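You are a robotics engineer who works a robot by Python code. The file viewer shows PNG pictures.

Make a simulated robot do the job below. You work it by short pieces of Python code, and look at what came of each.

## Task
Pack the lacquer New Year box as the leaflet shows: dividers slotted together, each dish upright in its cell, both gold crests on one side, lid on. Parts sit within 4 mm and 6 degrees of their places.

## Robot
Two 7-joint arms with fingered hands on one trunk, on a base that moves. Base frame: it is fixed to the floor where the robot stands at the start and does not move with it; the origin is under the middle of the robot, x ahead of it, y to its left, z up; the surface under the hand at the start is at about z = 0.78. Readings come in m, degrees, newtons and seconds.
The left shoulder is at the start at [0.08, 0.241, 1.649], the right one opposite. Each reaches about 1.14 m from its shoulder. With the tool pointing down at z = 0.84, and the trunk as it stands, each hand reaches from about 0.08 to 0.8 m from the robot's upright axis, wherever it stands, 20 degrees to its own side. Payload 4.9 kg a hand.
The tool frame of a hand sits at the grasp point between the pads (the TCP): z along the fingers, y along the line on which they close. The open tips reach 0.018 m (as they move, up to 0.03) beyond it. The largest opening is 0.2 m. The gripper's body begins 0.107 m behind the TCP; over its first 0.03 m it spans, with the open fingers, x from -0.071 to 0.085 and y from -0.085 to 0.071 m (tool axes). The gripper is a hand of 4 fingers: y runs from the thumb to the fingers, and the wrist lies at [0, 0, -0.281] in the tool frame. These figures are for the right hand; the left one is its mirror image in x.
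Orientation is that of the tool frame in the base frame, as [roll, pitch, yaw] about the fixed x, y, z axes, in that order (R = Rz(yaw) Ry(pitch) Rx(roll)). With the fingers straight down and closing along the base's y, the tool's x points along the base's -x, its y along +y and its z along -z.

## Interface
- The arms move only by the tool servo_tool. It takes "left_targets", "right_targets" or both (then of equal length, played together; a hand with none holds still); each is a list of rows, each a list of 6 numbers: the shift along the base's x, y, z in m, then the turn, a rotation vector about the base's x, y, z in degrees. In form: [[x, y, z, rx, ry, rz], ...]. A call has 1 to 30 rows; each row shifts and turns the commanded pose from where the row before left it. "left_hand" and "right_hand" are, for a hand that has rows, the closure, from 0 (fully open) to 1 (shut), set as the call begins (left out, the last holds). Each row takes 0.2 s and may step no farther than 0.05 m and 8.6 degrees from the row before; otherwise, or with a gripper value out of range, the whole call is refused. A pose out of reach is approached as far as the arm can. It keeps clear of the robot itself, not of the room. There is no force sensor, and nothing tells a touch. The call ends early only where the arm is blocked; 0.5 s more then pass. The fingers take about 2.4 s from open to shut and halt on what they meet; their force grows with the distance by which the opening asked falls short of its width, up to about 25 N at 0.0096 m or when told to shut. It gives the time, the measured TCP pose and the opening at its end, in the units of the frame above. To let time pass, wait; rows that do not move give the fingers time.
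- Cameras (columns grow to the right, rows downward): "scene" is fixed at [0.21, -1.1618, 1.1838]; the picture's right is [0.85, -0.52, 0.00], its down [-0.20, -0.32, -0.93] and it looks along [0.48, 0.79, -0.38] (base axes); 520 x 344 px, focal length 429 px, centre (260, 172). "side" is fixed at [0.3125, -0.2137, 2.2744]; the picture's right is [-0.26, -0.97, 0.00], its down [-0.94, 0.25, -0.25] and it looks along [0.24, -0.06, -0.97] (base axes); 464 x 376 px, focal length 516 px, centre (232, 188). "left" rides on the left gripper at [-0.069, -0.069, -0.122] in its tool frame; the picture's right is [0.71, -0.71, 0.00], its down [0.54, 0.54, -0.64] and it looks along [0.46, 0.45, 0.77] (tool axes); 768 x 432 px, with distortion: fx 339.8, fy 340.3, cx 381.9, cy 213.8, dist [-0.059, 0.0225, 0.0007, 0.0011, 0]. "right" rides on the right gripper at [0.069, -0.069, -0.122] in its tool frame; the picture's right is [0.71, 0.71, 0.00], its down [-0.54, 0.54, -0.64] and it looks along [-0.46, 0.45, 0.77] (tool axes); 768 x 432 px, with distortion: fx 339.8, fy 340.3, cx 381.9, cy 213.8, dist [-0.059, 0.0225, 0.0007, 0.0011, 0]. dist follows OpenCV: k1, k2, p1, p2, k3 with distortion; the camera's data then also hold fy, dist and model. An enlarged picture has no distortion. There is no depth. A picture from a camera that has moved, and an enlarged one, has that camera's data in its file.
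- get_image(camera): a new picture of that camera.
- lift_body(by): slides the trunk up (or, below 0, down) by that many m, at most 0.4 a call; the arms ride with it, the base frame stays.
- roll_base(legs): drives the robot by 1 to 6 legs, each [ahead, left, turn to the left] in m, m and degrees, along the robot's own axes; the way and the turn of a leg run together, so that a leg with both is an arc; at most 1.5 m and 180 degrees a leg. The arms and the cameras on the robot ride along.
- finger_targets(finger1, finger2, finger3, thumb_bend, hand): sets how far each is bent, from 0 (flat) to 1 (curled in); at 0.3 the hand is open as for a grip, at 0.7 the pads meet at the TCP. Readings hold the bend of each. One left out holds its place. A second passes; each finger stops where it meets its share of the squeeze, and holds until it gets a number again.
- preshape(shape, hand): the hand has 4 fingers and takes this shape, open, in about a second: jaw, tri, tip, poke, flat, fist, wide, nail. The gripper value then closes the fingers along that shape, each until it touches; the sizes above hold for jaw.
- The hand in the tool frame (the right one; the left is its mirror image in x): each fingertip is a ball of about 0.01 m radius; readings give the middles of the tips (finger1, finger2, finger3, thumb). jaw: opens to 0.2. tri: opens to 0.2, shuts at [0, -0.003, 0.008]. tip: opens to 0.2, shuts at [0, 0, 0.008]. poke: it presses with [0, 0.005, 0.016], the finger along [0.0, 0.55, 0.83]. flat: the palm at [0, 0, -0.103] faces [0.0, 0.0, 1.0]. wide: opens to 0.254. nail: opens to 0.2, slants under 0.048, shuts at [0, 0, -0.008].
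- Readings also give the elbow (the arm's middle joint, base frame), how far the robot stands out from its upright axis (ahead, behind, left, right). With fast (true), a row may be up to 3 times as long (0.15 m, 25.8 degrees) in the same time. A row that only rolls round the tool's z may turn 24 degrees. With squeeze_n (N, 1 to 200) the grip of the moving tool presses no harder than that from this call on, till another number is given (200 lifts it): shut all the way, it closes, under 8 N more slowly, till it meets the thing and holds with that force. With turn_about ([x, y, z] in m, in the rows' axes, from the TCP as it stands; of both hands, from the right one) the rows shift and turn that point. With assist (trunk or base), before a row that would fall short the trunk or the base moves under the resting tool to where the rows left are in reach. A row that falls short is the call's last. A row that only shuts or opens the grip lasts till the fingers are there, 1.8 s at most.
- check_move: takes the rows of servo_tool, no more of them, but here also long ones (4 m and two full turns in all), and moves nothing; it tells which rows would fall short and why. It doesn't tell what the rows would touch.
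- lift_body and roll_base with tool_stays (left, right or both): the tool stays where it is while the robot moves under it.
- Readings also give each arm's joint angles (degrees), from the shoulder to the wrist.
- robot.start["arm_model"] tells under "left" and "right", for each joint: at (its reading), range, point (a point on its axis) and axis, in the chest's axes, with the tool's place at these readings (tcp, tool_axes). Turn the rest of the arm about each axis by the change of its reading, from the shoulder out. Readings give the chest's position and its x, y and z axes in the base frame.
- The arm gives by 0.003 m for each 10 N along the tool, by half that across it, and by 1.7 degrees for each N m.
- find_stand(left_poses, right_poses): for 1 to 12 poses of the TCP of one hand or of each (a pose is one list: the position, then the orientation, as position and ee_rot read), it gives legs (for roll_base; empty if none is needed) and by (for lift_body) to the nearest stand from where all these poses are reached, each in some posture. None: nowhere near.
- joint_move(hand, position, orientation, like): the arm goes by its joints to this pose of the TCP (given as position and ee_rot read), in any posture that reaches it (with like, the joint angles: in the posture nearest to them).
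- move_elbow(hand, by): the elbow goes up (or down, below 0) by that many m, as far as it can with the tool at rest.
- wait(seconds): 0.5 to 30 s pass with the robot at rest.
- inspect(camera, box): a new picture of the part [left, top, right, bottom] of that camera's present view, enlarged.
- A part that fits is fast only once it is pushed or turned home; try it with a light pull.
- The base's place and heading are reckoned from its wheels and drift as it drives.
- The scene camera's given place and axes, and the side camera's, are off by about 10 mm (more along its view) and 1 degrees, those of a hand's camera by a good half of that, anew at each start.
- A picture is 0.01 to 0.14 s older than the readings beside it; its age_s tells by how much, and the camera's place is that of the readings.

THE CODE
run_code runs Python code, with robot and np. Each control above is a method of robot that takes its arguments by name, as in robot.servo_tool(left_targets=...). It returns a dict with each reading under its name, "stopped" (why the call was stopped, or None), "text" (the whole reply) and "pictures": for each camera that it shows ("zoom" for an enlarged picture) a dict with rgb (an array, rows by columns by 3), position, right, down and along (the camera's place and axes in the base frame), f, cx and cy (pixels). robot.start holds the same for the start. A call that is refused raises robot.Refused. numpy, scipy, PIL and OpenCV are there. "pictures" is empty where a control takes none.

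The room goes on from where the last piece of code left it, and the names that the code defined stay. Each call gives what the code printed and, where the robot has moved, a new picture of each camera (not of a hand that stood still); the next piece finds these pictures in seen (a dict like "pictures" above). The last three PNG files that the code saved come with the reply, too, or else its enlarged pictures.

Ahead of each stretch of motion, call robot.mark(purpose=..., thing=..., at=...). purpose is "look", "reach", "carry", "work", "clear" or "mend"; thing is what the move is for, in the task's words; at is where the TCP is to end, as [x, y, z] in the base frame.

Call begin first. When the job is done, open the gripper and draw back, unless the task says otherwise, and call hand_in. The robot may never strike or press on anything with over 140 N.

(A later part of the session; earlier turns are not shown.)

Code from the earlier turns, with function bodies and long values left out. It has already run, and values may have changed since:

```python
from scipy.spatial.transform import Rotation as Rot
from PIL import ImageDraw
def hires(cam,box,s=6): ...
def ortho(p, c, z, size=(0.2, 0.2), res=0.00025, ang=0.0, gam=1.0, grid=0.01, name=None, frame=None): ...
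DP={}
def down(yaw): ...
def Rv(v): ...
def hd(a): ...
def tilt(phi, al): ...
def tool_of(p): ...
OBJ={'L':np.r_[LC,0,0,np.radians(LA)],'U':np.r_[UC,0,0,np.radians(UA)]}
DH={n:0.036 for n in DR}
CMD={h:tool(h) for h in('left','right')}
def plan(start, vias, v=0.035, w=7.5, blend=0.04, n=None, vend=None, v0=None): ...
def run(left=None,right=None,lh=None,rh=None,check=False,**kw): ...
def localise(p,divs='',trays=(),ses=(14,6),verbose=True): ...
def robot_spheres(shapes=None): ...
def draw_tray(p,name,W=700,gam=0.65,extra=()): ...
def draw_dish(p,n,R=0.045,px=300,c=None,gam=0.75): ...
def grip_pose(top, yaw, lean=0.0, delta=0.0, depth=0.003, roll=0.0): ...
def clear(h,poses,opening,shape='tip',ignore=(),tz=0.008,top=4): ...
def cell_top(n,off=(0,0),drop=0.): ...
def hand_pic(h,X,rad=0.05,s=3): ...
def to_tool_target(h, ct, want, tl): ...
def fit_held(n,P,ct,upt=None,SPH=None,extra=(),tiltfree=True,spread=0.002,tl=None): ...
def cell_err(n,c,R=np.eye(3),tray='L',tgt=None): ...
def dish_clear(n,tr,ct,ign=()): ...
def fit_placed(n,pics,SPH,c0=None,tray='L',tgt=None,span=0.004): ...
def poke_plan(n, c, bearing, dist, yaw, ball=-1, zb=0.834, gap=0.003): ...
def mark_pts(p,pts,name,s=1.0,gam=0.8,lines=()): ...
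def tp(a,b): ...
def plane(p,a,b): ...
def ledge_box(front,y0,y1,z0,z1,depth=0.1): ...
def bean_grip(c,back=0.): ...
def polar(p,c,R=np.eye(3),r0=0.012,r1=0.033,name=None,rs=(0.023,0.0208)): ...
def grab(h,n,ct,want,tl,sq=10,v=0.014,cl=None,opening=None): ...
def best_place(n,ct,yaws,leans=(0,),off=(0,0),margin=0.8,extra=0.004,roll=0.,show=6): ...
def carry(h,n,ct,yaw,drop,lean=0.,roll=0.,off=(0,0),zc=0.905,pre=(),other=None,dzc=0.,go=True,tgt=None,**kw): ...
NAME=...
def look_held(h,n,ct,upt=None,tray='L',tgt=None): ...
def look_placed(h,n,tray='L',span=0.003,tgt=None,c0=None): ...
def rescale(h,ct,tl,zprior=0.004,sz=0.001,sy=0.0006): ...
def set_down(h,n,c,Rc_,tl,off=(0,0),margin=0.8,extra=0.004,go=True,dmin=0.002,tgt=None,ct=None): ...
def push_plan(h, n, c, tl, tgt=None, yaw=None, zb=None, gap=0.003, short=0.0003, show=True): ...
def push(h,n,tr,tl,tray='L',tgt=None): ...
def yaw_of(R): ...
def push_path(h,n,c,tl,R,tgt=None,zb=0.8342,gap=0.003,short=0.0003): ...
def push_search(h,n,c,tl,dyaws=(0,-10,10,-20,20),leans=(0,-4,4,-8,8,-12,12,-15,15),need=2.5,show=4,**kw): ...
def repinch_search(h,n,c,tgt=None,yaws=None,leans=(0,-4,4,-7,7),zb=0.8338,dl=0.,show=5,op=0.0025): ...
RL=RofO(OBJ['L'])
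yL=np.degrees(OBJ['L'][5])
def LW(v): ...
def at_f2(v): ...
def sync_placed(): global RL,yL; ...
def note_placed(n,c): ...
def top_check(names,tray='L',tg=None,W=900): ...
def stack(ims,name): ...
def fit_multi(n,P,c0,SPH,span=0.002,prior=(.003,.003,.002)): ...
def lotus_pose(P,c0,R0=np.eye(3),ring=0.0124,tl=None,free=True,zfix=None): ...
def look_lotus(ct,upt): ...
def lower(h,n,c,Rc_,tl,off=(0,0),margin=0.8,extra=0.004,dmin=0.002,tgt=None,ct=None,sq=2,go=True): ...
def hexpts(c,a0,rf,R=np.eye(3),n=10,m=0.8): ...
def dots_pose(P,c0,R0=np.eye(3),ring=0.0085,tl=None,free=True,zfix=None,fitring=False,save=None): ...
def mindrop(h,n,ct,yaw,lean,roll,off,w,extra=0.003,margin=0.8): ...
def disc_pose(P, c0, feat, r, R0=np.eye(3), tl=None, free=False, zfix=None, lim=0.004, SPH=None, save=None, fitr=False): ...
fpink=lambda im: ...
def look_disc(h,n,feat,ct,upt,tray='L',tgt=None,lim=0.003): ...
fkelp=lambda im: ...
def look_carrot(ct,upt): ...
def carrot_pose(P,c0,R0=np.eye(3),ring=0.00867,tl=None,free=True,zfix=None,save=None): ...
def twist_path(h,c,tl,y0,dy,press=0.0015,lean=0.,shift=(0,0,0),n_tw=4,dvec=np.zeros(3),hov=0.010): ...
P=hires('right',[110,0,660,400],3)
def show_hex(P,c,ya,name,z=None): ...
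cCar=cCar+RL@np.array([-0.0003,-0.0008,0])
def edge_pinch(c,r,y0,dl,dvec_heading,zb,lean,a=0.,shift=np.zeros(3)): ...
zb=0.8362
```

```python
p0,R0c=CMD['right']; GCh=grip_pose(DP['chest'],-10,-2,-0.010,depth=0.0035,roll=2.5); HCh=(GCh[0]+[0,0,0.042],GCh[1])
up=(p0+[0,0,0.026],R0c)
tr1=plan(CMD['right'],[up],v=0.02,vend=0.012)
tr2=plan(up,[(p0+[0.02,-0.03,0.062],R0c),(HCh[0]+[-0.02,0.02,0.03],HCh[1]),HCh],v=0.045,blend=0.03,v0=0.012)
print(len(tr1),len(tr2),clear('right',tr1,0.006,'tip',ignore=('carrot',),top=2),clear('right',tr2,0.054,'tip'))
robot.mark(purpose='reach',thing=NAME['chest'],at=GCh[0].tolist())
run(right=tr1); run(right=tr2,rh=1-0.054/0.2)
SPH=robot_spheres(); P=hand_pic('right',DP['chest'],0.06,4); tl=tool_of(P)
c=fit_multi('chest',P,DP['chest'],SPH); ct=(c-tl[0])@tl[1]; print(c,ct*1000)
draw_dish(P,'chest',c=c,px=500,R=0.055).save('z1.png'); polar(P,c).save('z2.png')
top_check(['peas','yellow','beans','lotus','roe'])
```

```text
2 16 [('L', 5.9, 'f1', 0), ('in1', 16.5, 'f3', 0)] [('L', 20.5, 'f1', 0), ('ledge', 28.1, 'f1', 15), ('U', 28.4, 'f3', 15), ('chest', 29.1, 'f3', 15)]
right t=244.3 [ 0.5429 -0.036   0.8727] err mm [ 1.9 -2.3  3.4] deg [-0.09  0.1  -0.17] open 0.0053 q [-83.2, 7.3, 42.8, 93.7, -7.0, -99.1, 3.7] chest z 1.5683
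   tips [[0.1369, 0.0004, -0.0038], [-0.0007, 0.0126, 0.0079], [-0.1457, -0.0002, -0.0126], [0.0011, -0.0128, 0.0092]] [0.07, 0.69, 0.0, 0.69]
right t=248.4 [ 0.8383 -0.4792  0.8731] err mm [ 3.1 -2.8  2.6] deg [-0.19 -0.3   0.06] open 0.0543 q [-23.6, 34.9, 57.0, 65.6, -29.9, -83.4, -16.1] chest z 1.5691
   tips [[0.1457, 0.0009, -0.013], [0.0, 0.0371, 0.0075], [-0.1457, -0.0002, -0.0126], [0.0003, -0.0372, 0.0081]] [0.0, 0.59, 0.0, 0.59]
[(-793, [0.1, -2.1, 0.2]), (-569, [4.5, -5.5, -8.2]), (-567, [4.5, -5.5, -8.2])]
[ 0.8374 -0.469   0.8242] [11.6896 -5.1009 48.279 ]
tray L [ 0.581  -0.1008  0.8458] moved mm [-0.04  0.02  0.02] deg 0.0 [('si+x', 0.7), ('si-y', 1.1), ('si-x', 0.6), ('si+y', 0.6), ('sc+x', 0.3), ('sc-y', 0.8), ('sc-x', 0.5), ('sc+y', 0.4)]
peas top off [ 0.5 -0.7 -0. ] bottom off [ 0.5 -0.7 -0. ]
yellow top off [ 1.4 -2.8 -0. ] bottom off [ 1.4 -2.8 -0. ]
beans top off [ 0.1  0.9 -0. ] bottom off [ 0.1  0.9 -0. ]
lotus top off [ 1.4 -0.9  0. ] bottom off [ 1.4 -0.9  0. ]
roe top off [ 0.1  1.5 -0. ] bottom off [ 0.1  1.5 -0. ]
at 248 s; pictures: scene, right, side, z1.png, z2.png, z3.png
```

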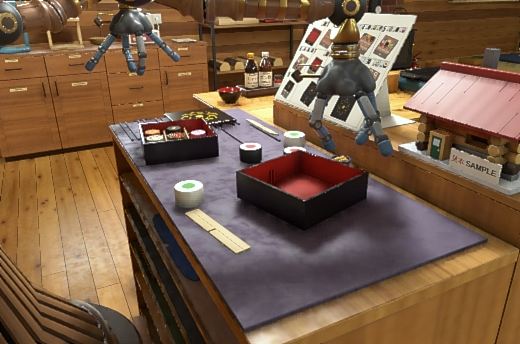

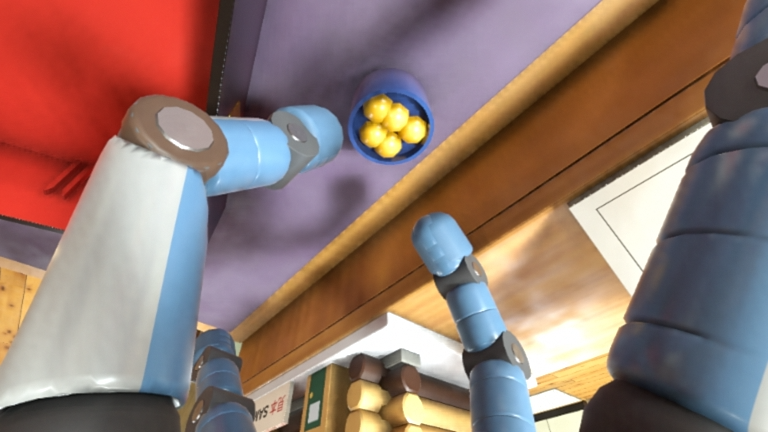

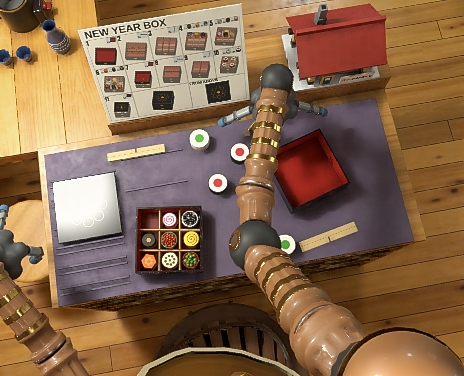

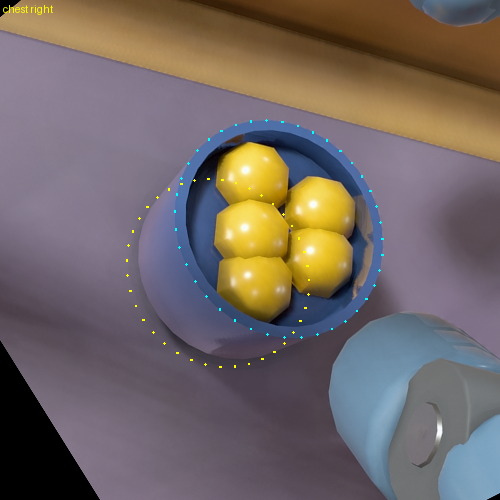

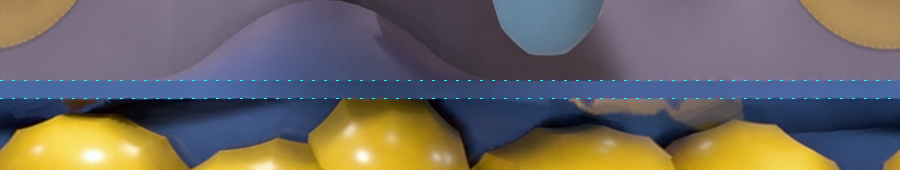

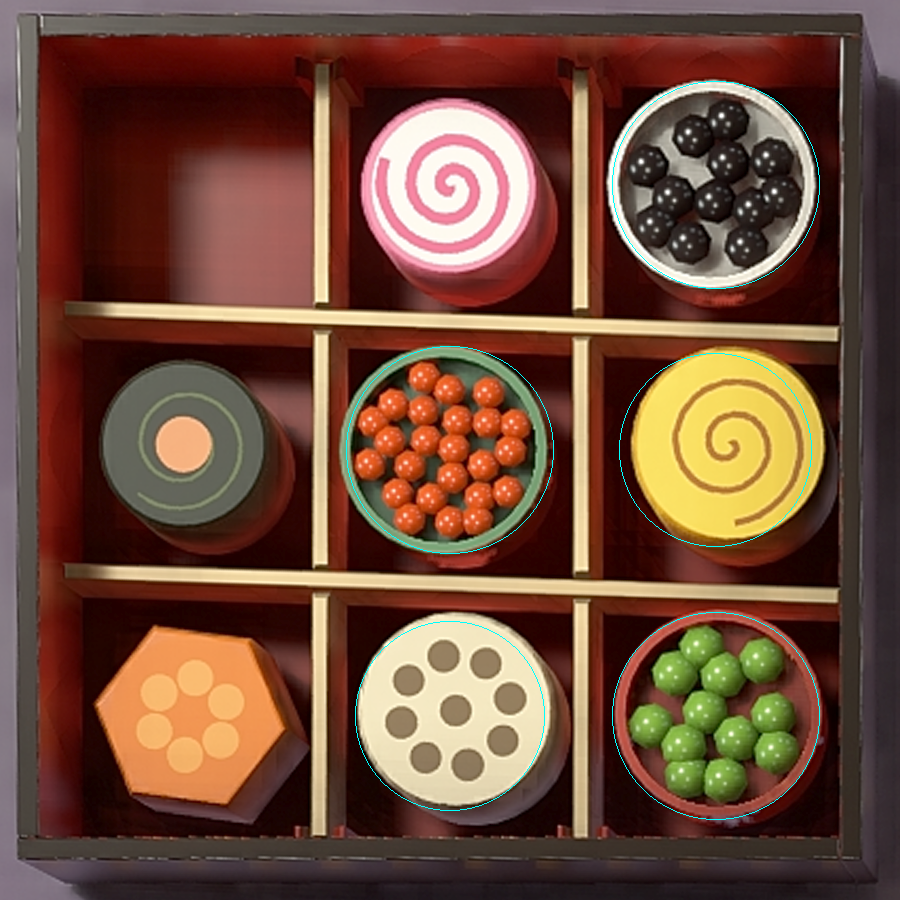

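```python
DP['chest']=np.r_[c[:2],0.824]
PU=hires('right',[0,0,400,300],3); 
try: tlU=localise(PU,trays=['U'],ses=(20,8,4))
except Exception as e: print(e)
draw_tray(PU,'U',W=700).save('z2.png')
want=np.array([0.010,0,0.0042]); tg=to_tool_target('right',ct,want,tl); dz=tl[0]-CMD['right'][0]
a=clear('right',[(tg[0]+dz+[0,0,z],tg[1]) for z in (0,0.01,0.02,0.03)],0.054,'tip',ignore=('chest',)); print(a)
if a[0][1]>2:
    ct=grab('right','chest',ct,want,tl,sq=20,cl=0.85)
```

```text
dl [-0.4  0.7 -1.2] [ 0.06 -0.02 -0.12] n 2 res 0.16 0.3
[('U', 4.7, 'f3', 0), ('ledge', 4.8, 'f1', 0), ('mat', 20.4, 'f3', 0), ('R2', 40.8, 'f0', 0)]
right t=249.7 [ 0.8335 -0.4778  0.8274] err mm [ 1.2 -2.   1.3] deg [-0.24  0.01 -0.14] open 0.0543 q [-21.1, 34.5, 56.2, 58.5, -29.9, -77.6, -14.6] chest z 1.5692
   tips [[0.1457, 0.0009, -0.013], [0.0, 0.0371, 0.0075], [-0.1457, -0.0002, -0.0126], [0.0003, -0.0372, 0.0081]] [0.0, 0.59, 0.0, 0.59]
chest fit [ 0.8365 -0.4681  0.8237] moved [ 1.1  0.1  0.8  0.  -0. ] vis [90]
in tool [10.3  1.1  3.4]
right t=250.8 [ 0.8335 -0.4778  0.8274] err mm [ 1.2 -2.   1.2] deg [-0.24 -0.05 -0.12] open 0.0413 q [-21.1, 34.5, 56.3, 58.6, -29.9, -77.5, -14.6] chest z 1.5691
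   tips [[0.1329, -0.0008, -0.0035], [0.0012, 0.0279, 0.0072], [-0.1333, -0.0006, -0.003], [0.0006, -0.027, 0.0066]] [0.14, 0.63, 0.14, 0.62]
at 251 s; pictures: scene, right, side, z2.png, z1.png
```

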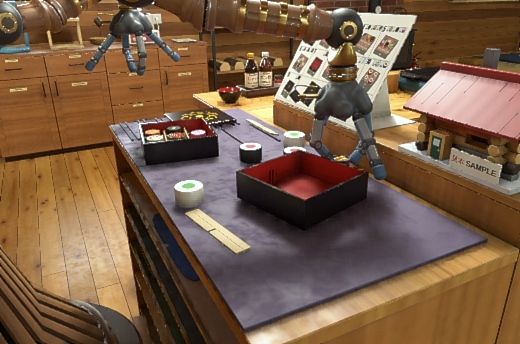

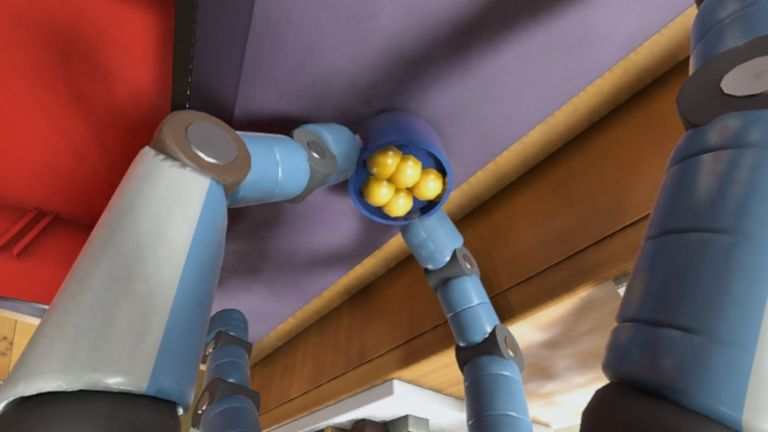

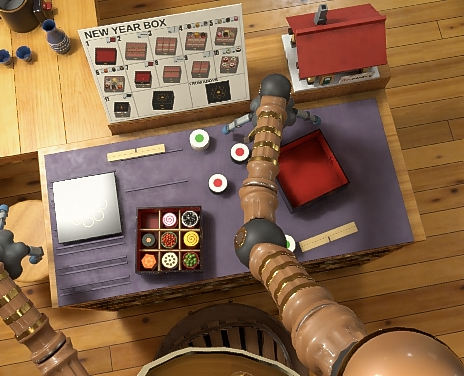

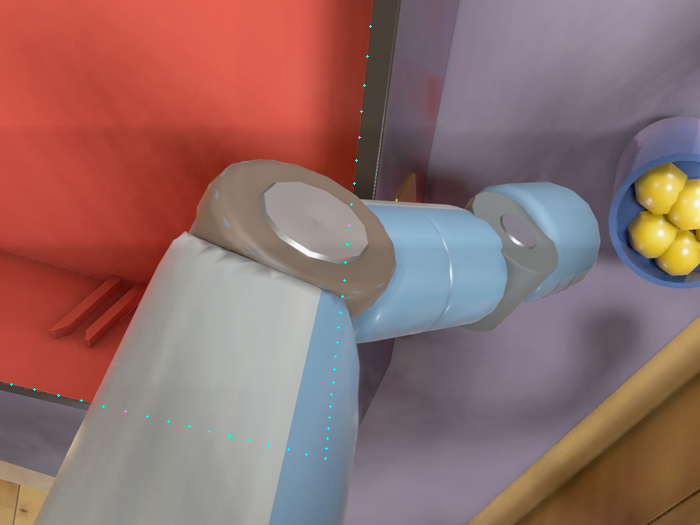

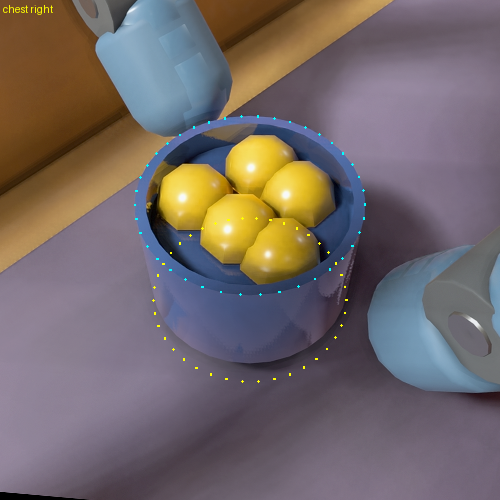

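```python
SPH=robot_spheres(); P=hand_pic('right',DP['chest'],0.06,4); tl=tool_of(P)
c,Rc_,ct,upt=fit_held('chest',P,ct+[0,0,-0.0015],None,SPH,tl=tl)
p0,R0c=CMD['right']; pre=[(p0+[0,0,0.04],R0c),(p0+[-0.012,0.012,0.085],R0c)]
tr=carry('right','chest',ct,yL-43,0.026,lean=-2,roll=2.5,off=(-0.002,-0.002),zc=0.91,pre=pre,dzc=0.0012,go=False)
r=run(right=tr,check=True)
```

```text
chest in tool [10.6  1.7  3. ] up [ 0.006  0.095 -0.996] scores [-649, -649, -651]
18 [('L', 4.0, 'f3', 17), ('kelp', 8.1, 'f3', 17), ('U', 11.1, 'f3', 0), ('in4', 13.9, 'f3', 17)] [(1.1, 'in1', 17), (3.4, 'in4', 17), (7.7, 'L', 15)]
hands 129.9
every row is in reach
right fingertips at the last pose, as now bent (base frame): [[0.753, 0.008, 0.858], [0.658, -0.089, 0.853], [0.531, -0.138, 0.866], [0.627, -0.043, 0.85]]
at 251 s; pictures: scene, side, 2478_zoom.png, 2479_zoom.png, 2480_zoom.png
```

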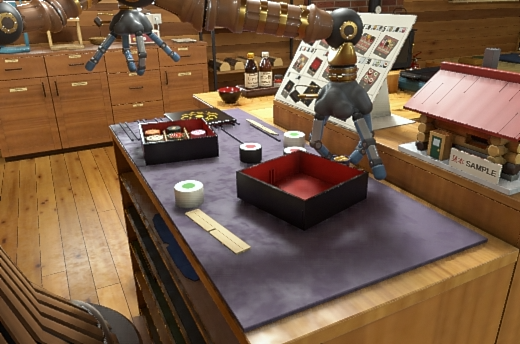

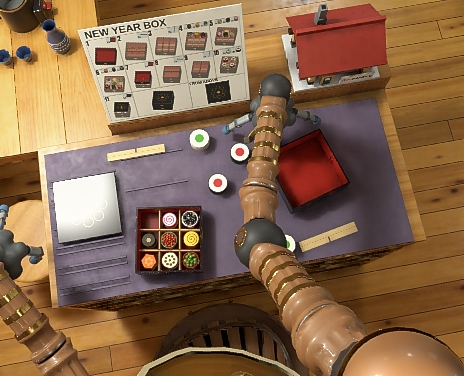

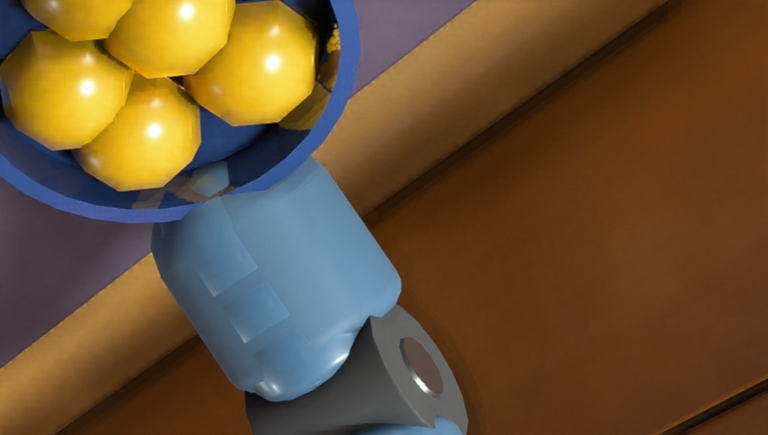

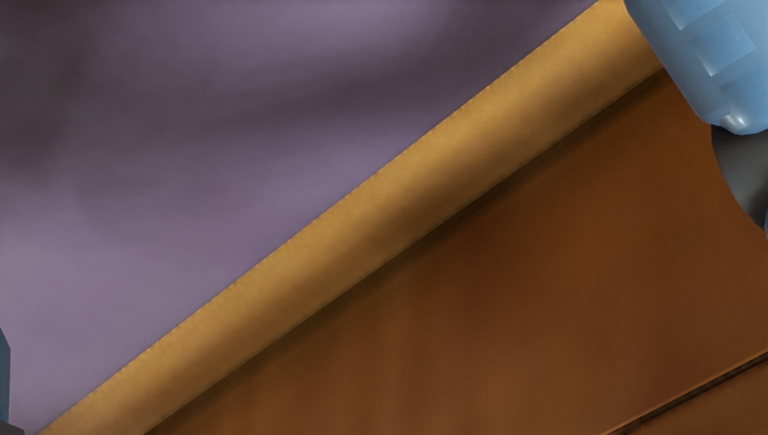

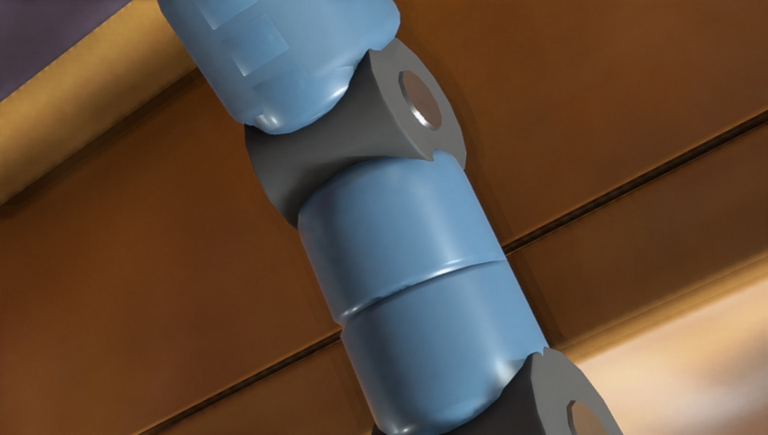

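```python
tr=carry('right','chest',ct,yL-43,0.028,lean=-2,roll=2.5,off=(-0.001,-0.001),zc=0.91,pre=pre,dzc=0.0012)
c,Rc_,ct,upt,tl=look_held('right','chest',ct,upt)
for o in [(-0.002,-0.002),(-0.003,-0.003),(-0.004,-0.003)]: set_down('right','chest',c,Rc_,tl,off=o,ct=ct,go=False)
```

```text
18 [('L', 4.4, 'f3', 17), ('kelp', 10.4, 'f3', 17), ('U', 11.1, 'f3', 0), ('in4', 15.9, 'f3', 17)] [(2.1, 'in1', 17), (4.4, 'in4', 17), (6.7, 'L', 17)]
hands 129.6
right t=255.0 [ 0.6424 -0.0632  0.8619] err mm [ 1.2 -0.8  3. ] deg [0.08 0.44 0.21] open 0.0413 q [-84.3, 29.8, 75.3, 80.4, -31.6, -90.0, 68.2] chest z 1.5683
   tips [[0.1151, 0.0004, 0.0058], [0.0005, 0.027, 0.0057], [-0.1165, 0.0002, 0.006], [-0.0001, -0.0265, 0.0075]] [0.26, 0.64, 0.26, 0.62]
dl [-1.  -0.8 -1.4] [ 0.15 -0.   -0.08] n 3 res 0.16 0.3
chest in tool [11.5  1.5  2.3] up [ 0.012  0.102 -0.995] scores [-731, -703, -730]
chest top off [-0.2 -1.3 28.7] bottom off [-3.2 -1.1 28.9]
drop 21.0 [('L', 0.8, 'f1', 0), ('kelp', 4.5, 'f3', 0)] [('L', 3.0, 'f1', 0), ('kelp', 6.0, 'f3', 0)] move [-0.4 -0.7 -7.8]
drop 19.5 [('L', 0.8, 'f1', 0), ('kelp', 2.5, 'f3', 0)] [('L', 3.2, 'f1', 0), ('kelp', 4.1, 'f3', 0)] move [-1.6 -1.5 -9.3]
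drop 18.0 [('kelp', 0.8, 'f3', 0), ('L', 1.0, 'f1', 0)] [('kelp', 2.4, 'f3', 0), ('L', 3.3, 'f3', 0)] move [ -2.5  -1.2 -10.8]
at 255 s; pictures: scene, right, side, z1.png, z2.png
```

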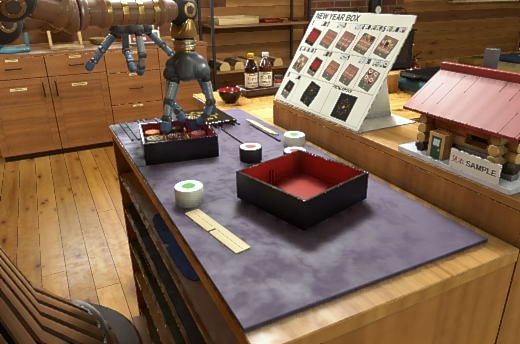

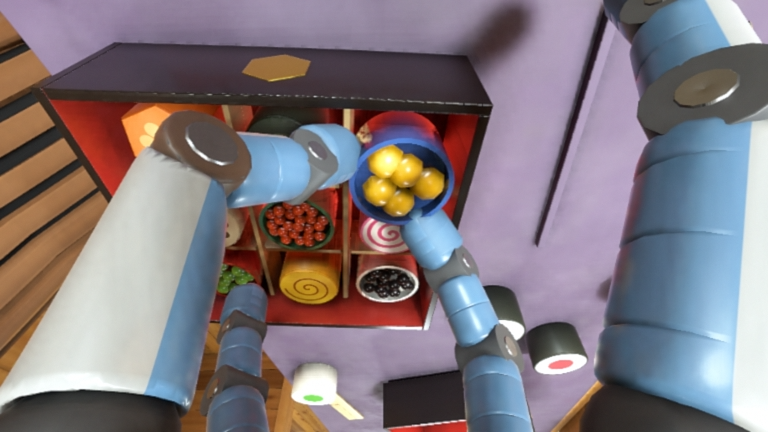

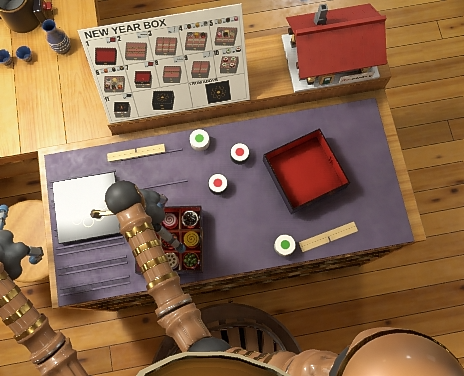

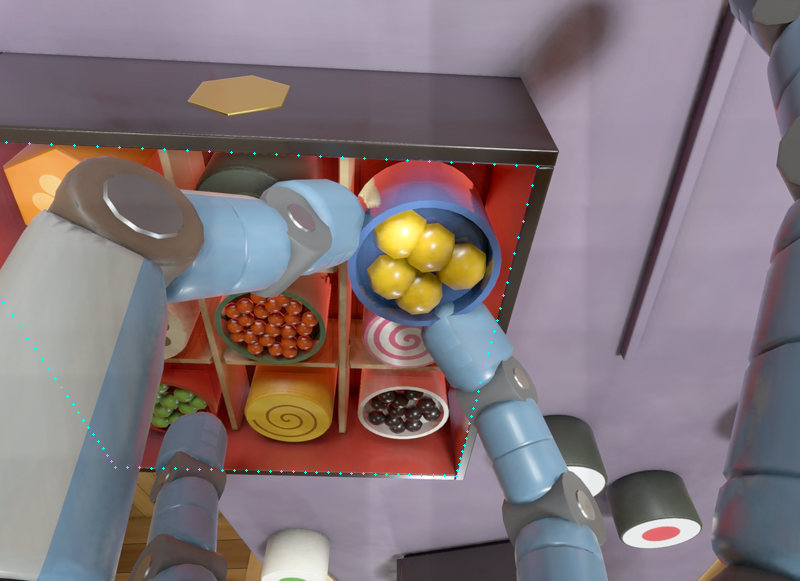

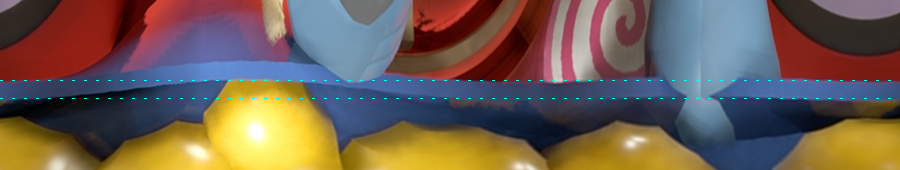

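```python
P=hires('right',[110,0,660,400],3); SPH=robot_spheres(); tl=localise(P,trays=['L'],ses=(20,8,4))
outs=[]
for ux in (0.0,0.04,0.08):
    for dy_ in (0,0.001):
        for dz_ in (0.001,0.003):
            u=np.array([ux,0.045,-1]); u/=np.linalg.norm(u); R0=Rot.from_rotvec(np.cross([0,0,1.],tl[1]@u)).as_matrix()
            outs.append(fit_dish1('chest',[P],c0=tl[0]+tl[1]@np.array([0.0115,dy_,dz_]),SPH=SPH,prior=(.003,.003,.003),R0=R0,tiltfree=True,sigs=(2,1.2),verbose=False))
outs.sort(key=lambda a:a[2])
for o in outs[:4]: print(round(o[2]),((o[0]-tl[0])@tl[1]*1000).round(1),(o[1][:,2]@tl[1]).round(3))
c,Rc_=outs[0][:2]; ct=(c-tl[0])@tl[1]; upt=Rc_[:,2]@tl[1]; cell_err('chest',c,Rc_); polar(P,c,Rc_).save('z2.png')
for o in [(-0.002,-0.002),(-0.003,-0.003),(-0.004,-0.003)]: set_down('right','chest',c,Rc_,tl,off=o,ct=ct,go=False)
```

```text
dl [-1.  -0.8 -1.4] [ 0.15 -0.   -0.08] n 3 res 0.16 0.3
-822 [12.1  0.2  2.1] [ 0.028  0.024 -0.999]
-822 [12.1  0.2  2.1] [ 0.028  0.023 -0.999]
-822 [12.1  0.2  2.1] [ 0.028  0.024 -0.999]
-822 [12.1  0.2  2.1] [ 0.028  0.023 -0.999]
chest top off [-0.8 -0.  28.9] bottom off [-2.1 -2.1 29. ]
drop 20.5 [('L', 0.8, 'f1', 0), ('kelp', 3.9, 'f3', 0)] [('L', 3.1, 'f1', 0), ('kelp', 5.4, 'f3', 0)] move [-0.7 -0.7 -8.5]
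drop 19.0 [('L', 0.9, 'f1', 0), ('kelp', 1.9, 'f3', 0)] [('L', 3.4, 'f1', 0), ('kelp', 3.5, 'f3', 0)] move [ -1.9  -1.4 -10. ]
drop 18.5 [('kelp', 0.9, 'f3', 0), ('L', 1.4, 'f3', 0)] [('kelp', 2.4, 'f3', 0), ('L', 3.6, 'f3', 0)] move [ -2.9  -1.2 -10.5]
at 255 s; pictures: z2.png
```

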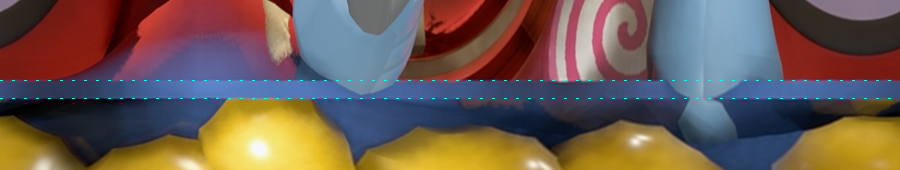

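```python
set_down('right','chest',c,Rc_,tl,off=(-0.0025,-0.0025),ct=ct)
c,tl=look_placed('right','chest',span=0.006)
print(c)
```

```text
drop 20.0 [('L', 0.9, 'f1', 0), ('kelp', 3.1, 'f3', 0)] [('L', 3.3, 'f1', 0), ('kelp', 4.6, 'f3', 0)] move [-1.3 -1.1 -9. ]
right t=255.7 [ 0.6418 -0.0645  0.8508] err mm [ 1.9 -1.   0.9] deg [-0.34  0.06  0.13] open 0.0413 q [-84.3, 29.4, 75.2, 79.3, -31.6, -88.7, 68.9] chest z 1.5683
   tips [[0.1151, 0.0004, 0.0058], [0.0005, 0.027, 0.0057], [-0.1165, 0.0002, 0.006], [-0.0001, -0.0265, 0.0075]] [0.26, 0.64, 0.26, 0.62]
right t=256.8 [ 0.6407 -0.0642  0.8529] err mm [ 0.8 -0.8  3. ] deg [-0.27 -0.06  0.1 ] open 0.0463 q [-84.4, 29.4, 75.3, 79.4, -31.6, -88.7, 68.8] chest z 1.5683
   tips [[0.1363, -0.0004, -0.0054], [0.0002, 0.0318, 0.0063], [-0.1386, -0.0001, -0.005], [0.0001, -0.0305, 0.0076]] [0.12, 0.62, 0.1, 0.61]
tray L [ 0.5809 -0.1012  0.8458] moved mm [-0.04 -0.33  0.01] deg 0.02 [('si+x', 0.8), ('si-y', 0.8), ('si-x', 0.7), ('sc+x', 0.7), ('sc-y', 0.7), ('sc-x', 0.5), ('sc+y', 0.5)]
dl [-0.2 -1.1 -1.4] [0.18 0.09 0.06] n 3 res 0.13 0.2
chest top off [-6.5 -5.  -0.3] bottom off [-6.5 -5.  -0.3]
[ 0.6447 -0.061   0.8285]
at 257 s; pictures: scene, right, side, z1.png, z2.png
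```

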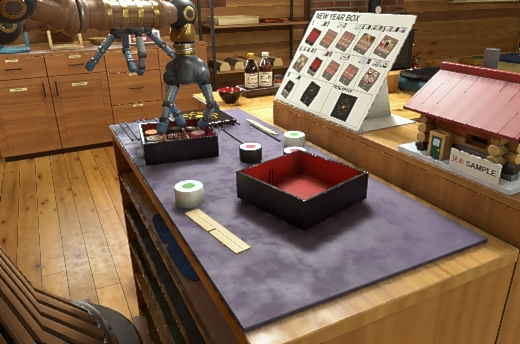

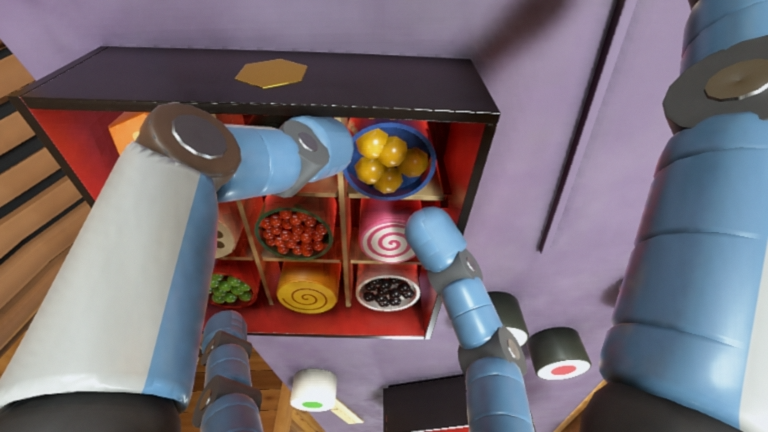

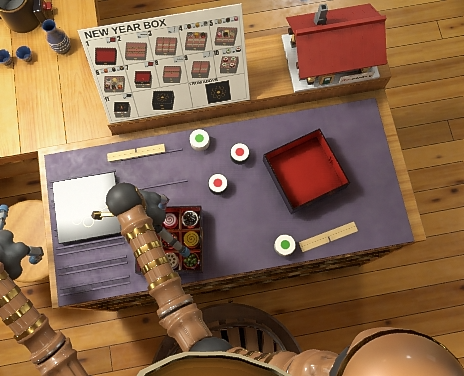

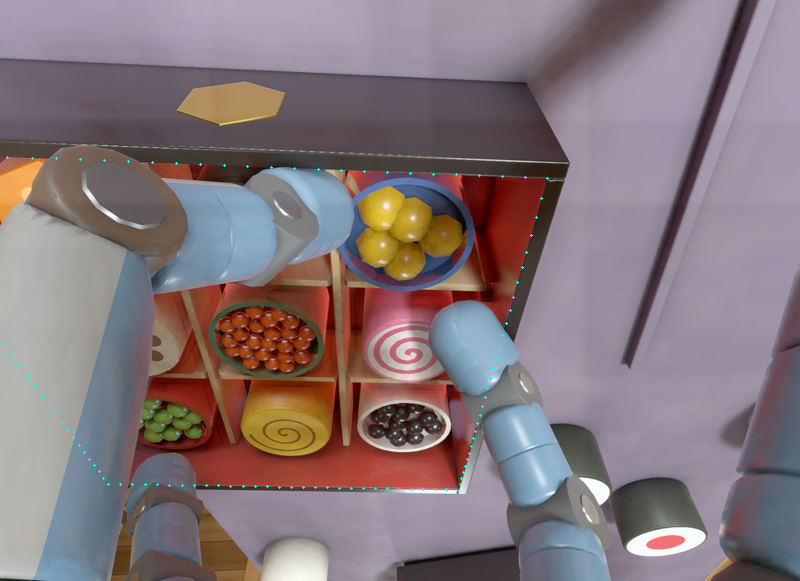

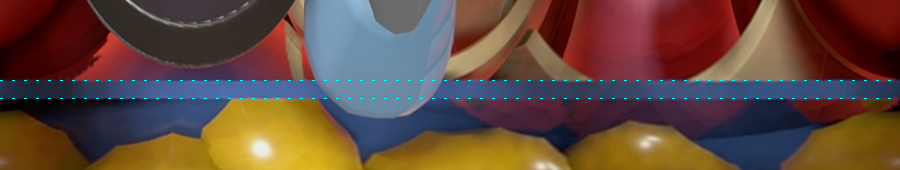

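```python
note_placed('chest',c)
tr=push_search('right','chest',c,tl,dyaws=(0,-10,10,-20,20,-30,30),leans=(0,-4,4,-8,8,-10,10,-12,12),zb=0.8358,show=10)
```

```text
push mm 8.2
(0, -4, np.float64(0.17), [('kelp', 2.5, 'f3', 2), ('pink', 4.0, 'f1', 2)], [('kelp', -2.2, 'f3', 3), ('pink', -0.6, 'f1', 3)], [('in1', 2.1, 'f1', 2)]) 5
(0, 0, np.float64(0.17), [('peas', -1.5, 'f2', 2), ('kelp', 2.4, 'f3', 2)], [('kelp', -2.3, 'f3', 3), ('pink', -0.6, 'f1', 3)], [('in1', 2.1, 'f1', 2)]) 5
(0, -8, np.float64(0.17), [('kelp', 2.6, 'f3', 2), ('pink', 4.0, 'f1', 2)], [('kelp', -2.2, 'f3', 3), ('pink', -0.5, 'f1', 3)], [('in1', 2.1, 'f1', 2)]) 5
(-30, -8, np.float64(-0.35), [('L', 1.9, 'f2', 7), ('pink', 2.7, 'f1', 8)], [('pink', -1.6, 'f1', 9), ('kelp', 1.8, 'f3', 8)], [('in1', 2.1, 'f1', 8)]) 10
(0, -10, np.float64(0.17), [('kelp', 2.6, 'f3', 2), ('pink', 4.1, 'f1', 2)], [('kelp', -2.2, 'f3', 3), ('pink', -0.5, 'f1', 3)], [('in1', 2.1, 'f1', 2)]) 5
(-30, -10, np.float64(-0.35), [('pink', 2.7, 'f1', 8), ('L', 5.3, 'f2', 7)], [('pink', -1.6, 'f1', 9), ('kelp', 1.8, 'f3', 8)], [('in1', 2.1, 'f1', 8)]) 10
(-30, -12, np.float64(-0.35), [('pink', 2.6, 'f1', 9), ('kelp', 6.0, 'f3', 8)], [('pink', -1.6, 'f1', 10), ('kelp', 2.3, 'f3', 9)], [('in1', 2.1, 'f1', 9)]) 11
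(0, -12, np.float64(0.17), [('kelp', 2.5, 'f3', 2), ('pink', 4.0, 'f1', 2)], [('kelp', -2.3, 'f3', 3), ('pink', -0.6, 'f1', 3)], [('in1', 2.1, 'f1', 2)]) 5
(-30, -4, np.float64(-0.35), [('L', -3.3, 'f2', 6), ('pink', 2.8, 'f1', 8)], [('pink', -1.6, 'f1', 9), ('kelp', 1.7, 'f3', 8)], [('in1', 2.1, 'f1', 8)]) 10
(-10, -8, np.float64(-0.01), [('kelp', 0.3, 'f3', 3), ('pink', 6.7, 'f1', 3)], [('kelp', -4.0, 'f3', 4), ('pink', 2.0, 'f1', 4)], [('in4', 2.1, 'f3', 3)]) 6
at 257 s; pictures: none, as the robot has not moved
```

```python
y0=yaw_of(CMD['right'][1]); R=tilt(y0+90,-6)@down(y0)
tr,S,E,s,L_=push_path('right','chest',c,tl,R,zb=0.8358,gap=0.0025)
st=(tl[0],CMD['right'][1])
tr=plan(st,[(np.r_[S[:2],S[2]+0.009],R)],v=0.008,n=4,vend=0.002)+plan((np.r_[S[:2],S[2]+0.009],R),[(S,R),(E,R)],v=0.006,blend=0.002,vend=0.001,v0=0.003)
ign=('chest',); print(len(tr),[clear('right',[t],max(-0.006,0.046-0.016*i),'tip',ignore=ign,top=1)[0][:2] for i,t in enumerate(tr)],clear('right',tr[3:],-0.006,'tipin',ignore=ign,top=3))
c,tl=push('right','chest',tr,tl)
print(c)
```

```text
8 [('kelp', -0.1), ('kelp', 0.4), ('kelp', 2.7), ('kelp', 7.1), ('kelp', 4.4), ('kelp', 1.4), ('in1', 2.1), ('in1', 2.2)] [('kelp', 1.4, 'f3', 2), ('in1', 2.1, 'f1', 3), ('in4', 2.1, 'f3', 3)]
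right t=258.9 [ 0.6289 -0.0729  0.8454] err mm [ 1.3 -0.9  2.9] deg [-0.09 -0.05  0.04] open 0.0001 q [-82.6, 30.5, 76.4, 77.8, -32.0, -91.6, 66.9] chest z 1.5681
   tips [[0.1395, -0.0001, -0.0076], [0.0003, 0.0076, 0.0086], [-0.1406, 0.0006, -0.0088], [0.0, -0.0071, 0.0085]] [0.0, 0.7, 0.0, 0.7]
tray L [ 0.581  -0.101   0.8458] moved mm [0.02 0.17 0.01] deg -0.04 [('si+x', 1.0), ('si-y', 1.4), ('si-x', 0.4), ('si+y', 1.0), ('sc+x', 0.4), ('sc-y', 0.7), ('sc-x', 0.4), ('sc+y', 0.8)]
dl [-1.1 -0.7 -1.7] [ 0.05  0.03 -0.05] n 4 res 0.15 0.3
chest top off [-2.  -1.2 -0.4] bottom off [-2.  -1.2 -0.4]
[ 0.65   -0.0582  0.8284]
at 259 s; pictures: scene, right, side, z1.png, z2.png
```

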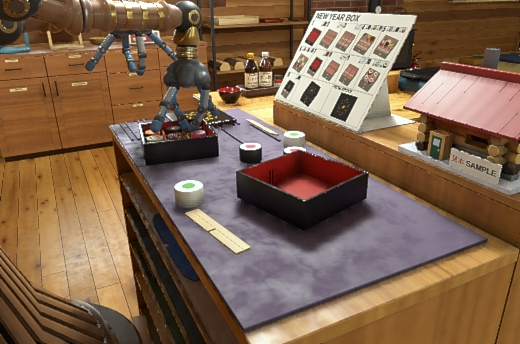

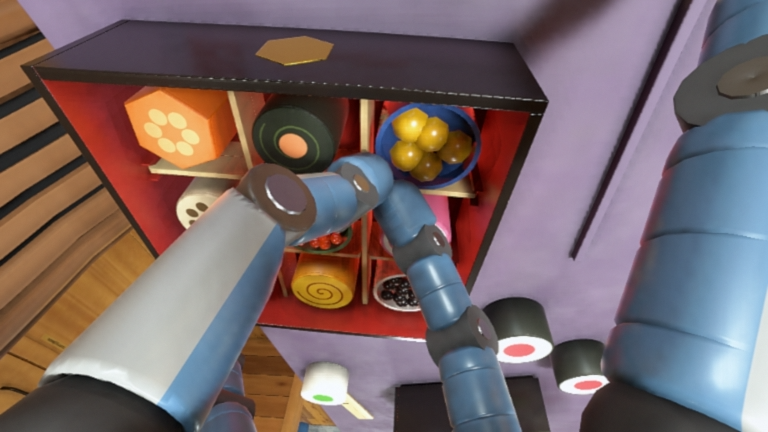

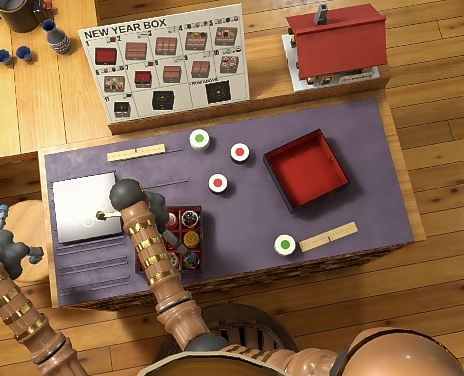

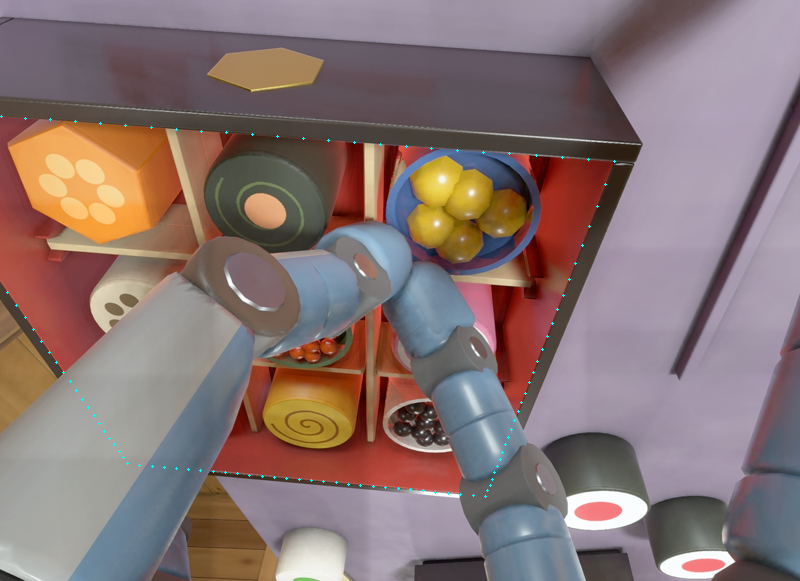

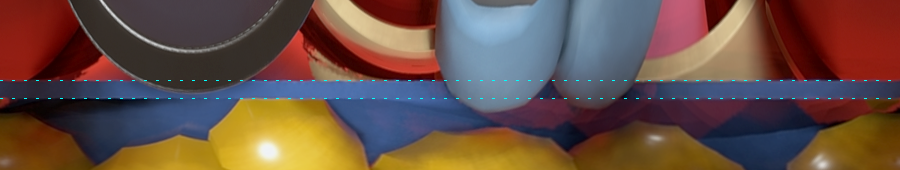

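```python
cCh=c.copy(); note_placed('chest',c)
P=hires('right',[100,20,300,220],4); Pw=hires('right',[110,0,660,400],3); tl=localise(Pw,trays=['L'],ses=(20,8,4))
```

```text
dl [-1.1 -0.7 -1.7] [ 0.05  0.03 -0.05] n 4 res 0.14 0.3
at 259 s; pictures: 2577_zoom.png, 2578_zoom.png, 2579_zoom.png
```

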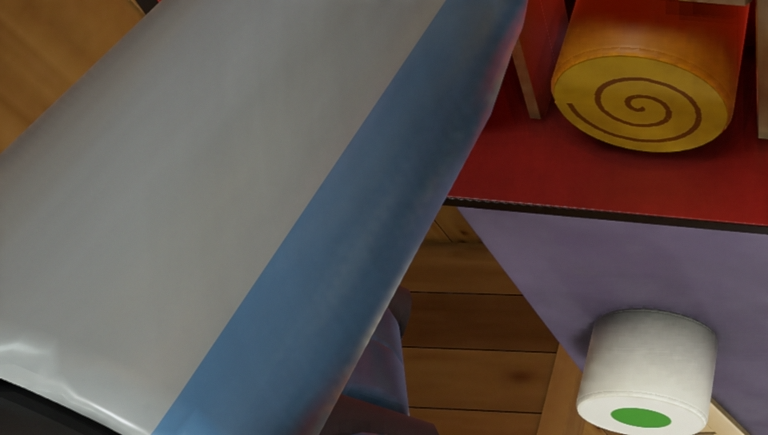

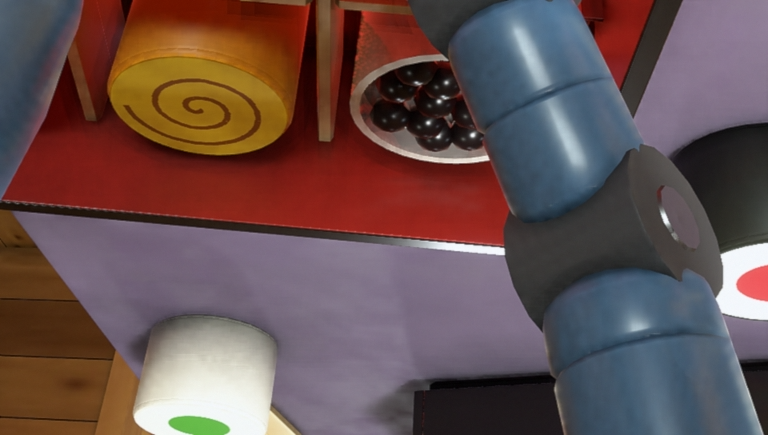

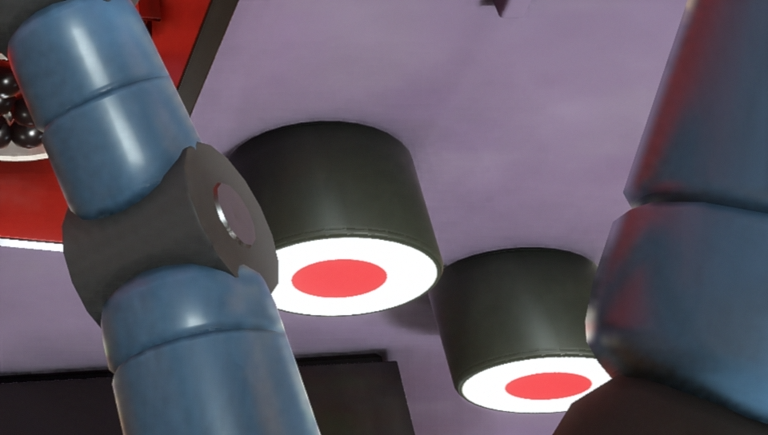

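```python
cc=DP['carrot'].copy()
for _ in range(2): cc,Rcc,ya=carrot_pose(Pw,cc,tl=tl,save='z2.png',free=False)
cell_err('carrot',cc); show_hex(Pw,cc,(ya-yL+30)%60-30,'z1.png')
ck=DP['kelp'].copy(); SPH=robot_spheres()
for _ in range(2): ck,_R=disc_pose(Pw,ck,fkelp,0.00617,SPH=SPH,lim=0.003)
cell_err('kelp',ck)
```

```text
dots 6 rms px 0.1 moved [-1.8 -0.6 -0.1 -0.   0. ] flat normal 38.7 vs tray -7.7 in tool [-51.3 -85.5  20.3] up [-0.105  0.001 -0.995]
dots 6 rms px 0.1 moved [-0. -0. -0. -0.  0.] flat normal 38.7 vs tray -7.7 in tool [-51.3 -85.5  20.3] up [-0.105  0.001 -0.995]
carrot top off [-0.9 -2.  -0.1] bottom off [-0.9 -2.  -0.1]
disc 62 inl 62 moved [-1.8 -0.4 -0.7  0.  -0. ] r 6.17
disc 61 inl 61 moved [ 0.1  0.1  0.2 -0.  -0. ] r 6.17
kelp top off [-1.9 -1.7 -1.5] bottom off [-1.9 -1.7 -1.5]
at 259 s; pictures: z2.png, z1.png
```

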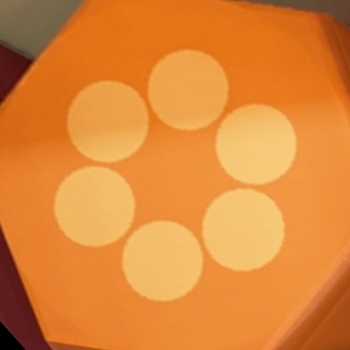

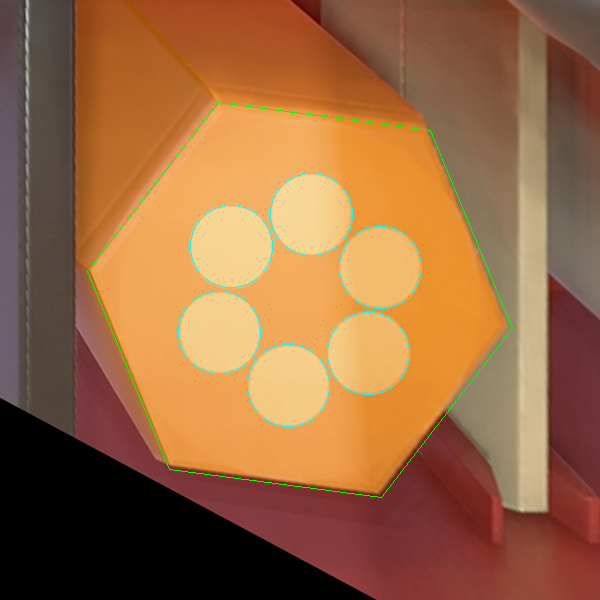

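```python
def Lv(x,y): return RL@np.array([x,y,0])*1e-3
def stroke(c,R,ya,zb=0.8358,gap=2.5,L_=6.0):
    a=np.radians(ya-60); n_=np.array([np.cos(a),np.sin(a)]); t_=np.array([-np.sin(a),np.cos(a)]); b=n_*28.3+t_*6.0
    d=np.array([np.cos(a+np.radians(125)),np.sin(a+np.radians(125))]); o=R[:,1]*0.0073-R[:,2]*0.008
    f=lambda s:np.r_[(c+Lv(*(b+d*s)))[:2],zb]+o
    return f(-gap),f(L_)
R=tilt(yL-43+90,-6)@down(yL-43)
S,E=stroke(cc+Lv(0.7,0.5),R,-7.7); dz=tl[0]-CMD['right'][0]
st=(tl[0],CMD['right'][1]); u=-(cell_top('chest')-OBJ['L'][:3]); u[2]=0; u/=np.linalg.norm(u)
tr=plan(st,[(tl[0]+u*0.001+[0,0,0.016],R),(S+[0,0,0.016],R),(S+[0,0,0.006],R)],v=0.02,blend=0.006,vend=0.002)
full=tr+[(S,R),((S+E)/2,R),(E,R)]
print(len(tr),clear('right',tr,-0.006,'tipin',ignore=('chest',)),clear('right',full[-3:],-0.006,'tipin',ignore=('carrot',)),clear('right',full[-3:],-0.006,'tip',ignore=('carrot',)))
```

```text
7 [('carrot', 5.1, 'f3', 6), ('lotus', 6.7, 'f1', 6), ('L', 7.0, 'f0', 6), ('in1', 8.1, 'f3', 6)] [('in1', 2.1, 'f1', 2), ('in3', 2.1, 'f1', 2), ('lotus', 2.9, 'f1', 0), ('roe', 4.6, 'f1', 0)] [('in1', 2.1, 'f1', 2), ('in3', 2.1, 'f1', 2), ('lotus', 2.9, 'f1', 0), ('roe', 4.6, 'f1', 0)]
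at 259 s; pictures: none, as the robot has not moved
```

```python
robot.mark(purpose='work',thing=NAME['carrot'],at=E.tolist())
run(right=[(p-dz,R_) for p,R_ in tr])
Pw=hires('right',[110,0,660,400],3); tl=localise(Pw,trays=['L'],ses=(20,8,4)); print((tl[0]-tr[-1][0])*1000)
draw_tray(Pw,'L',W=800).save('z1.png'); show_hex(Pw,cc+Lv(0.7,0.5),-7.7,'z2.png')
top_check(['chest','yellow','beans'])
```

```text
right t=261.0 [ 0.5511 -0.0654  0.8512] err mm [ 1.1 -1.2  2.7] deg [-0.13  0.03  0.21] open 0.0001 q [-101.7, 25.1, 85.5, 88.4, -26.8, -96.0, 72.9] chest z 1.5686
   tips [[0.1159, -0.0004, 0.0069], [-0.0004, 0.0063, 0.0073], [-0.1164, 0.0006, 0.0062], [0.0002, -0.0068, 0.0075]] [0.26, 0.71, 0.26, 0.7]
dl [-0.6  0.1 -1.1] [ 0.06 -0.04 -0.13] n 4 res 0.05 0.1
[0.2907 0.5245 0.2124]
tray L [ 0.581  -0.1012  0.8458] moved mm [ 0.07 -0.15  0.01] deg 0.03 [('si+x', 0.4), ('si-y', 0.4), ('sc+x', 0.4), ('sc-y', 0.7), ('sc-x', 0.6), ('sc+y', 0.2)]
chest top off [-0.2 -2.1 -0. ] bottom off [-0.2 -2.1 -0. ]
yellow top off [ 1.3 -2.5 -0. ] bottom off [ 1.3 -2.5 -0. ]
beans top off [-0.1  1.2 -0. ] bottom off [-0.1  1.2 -0. ]
at 261 s; pictures: scene, right, side, z1.png, z2.png, z3.png
```

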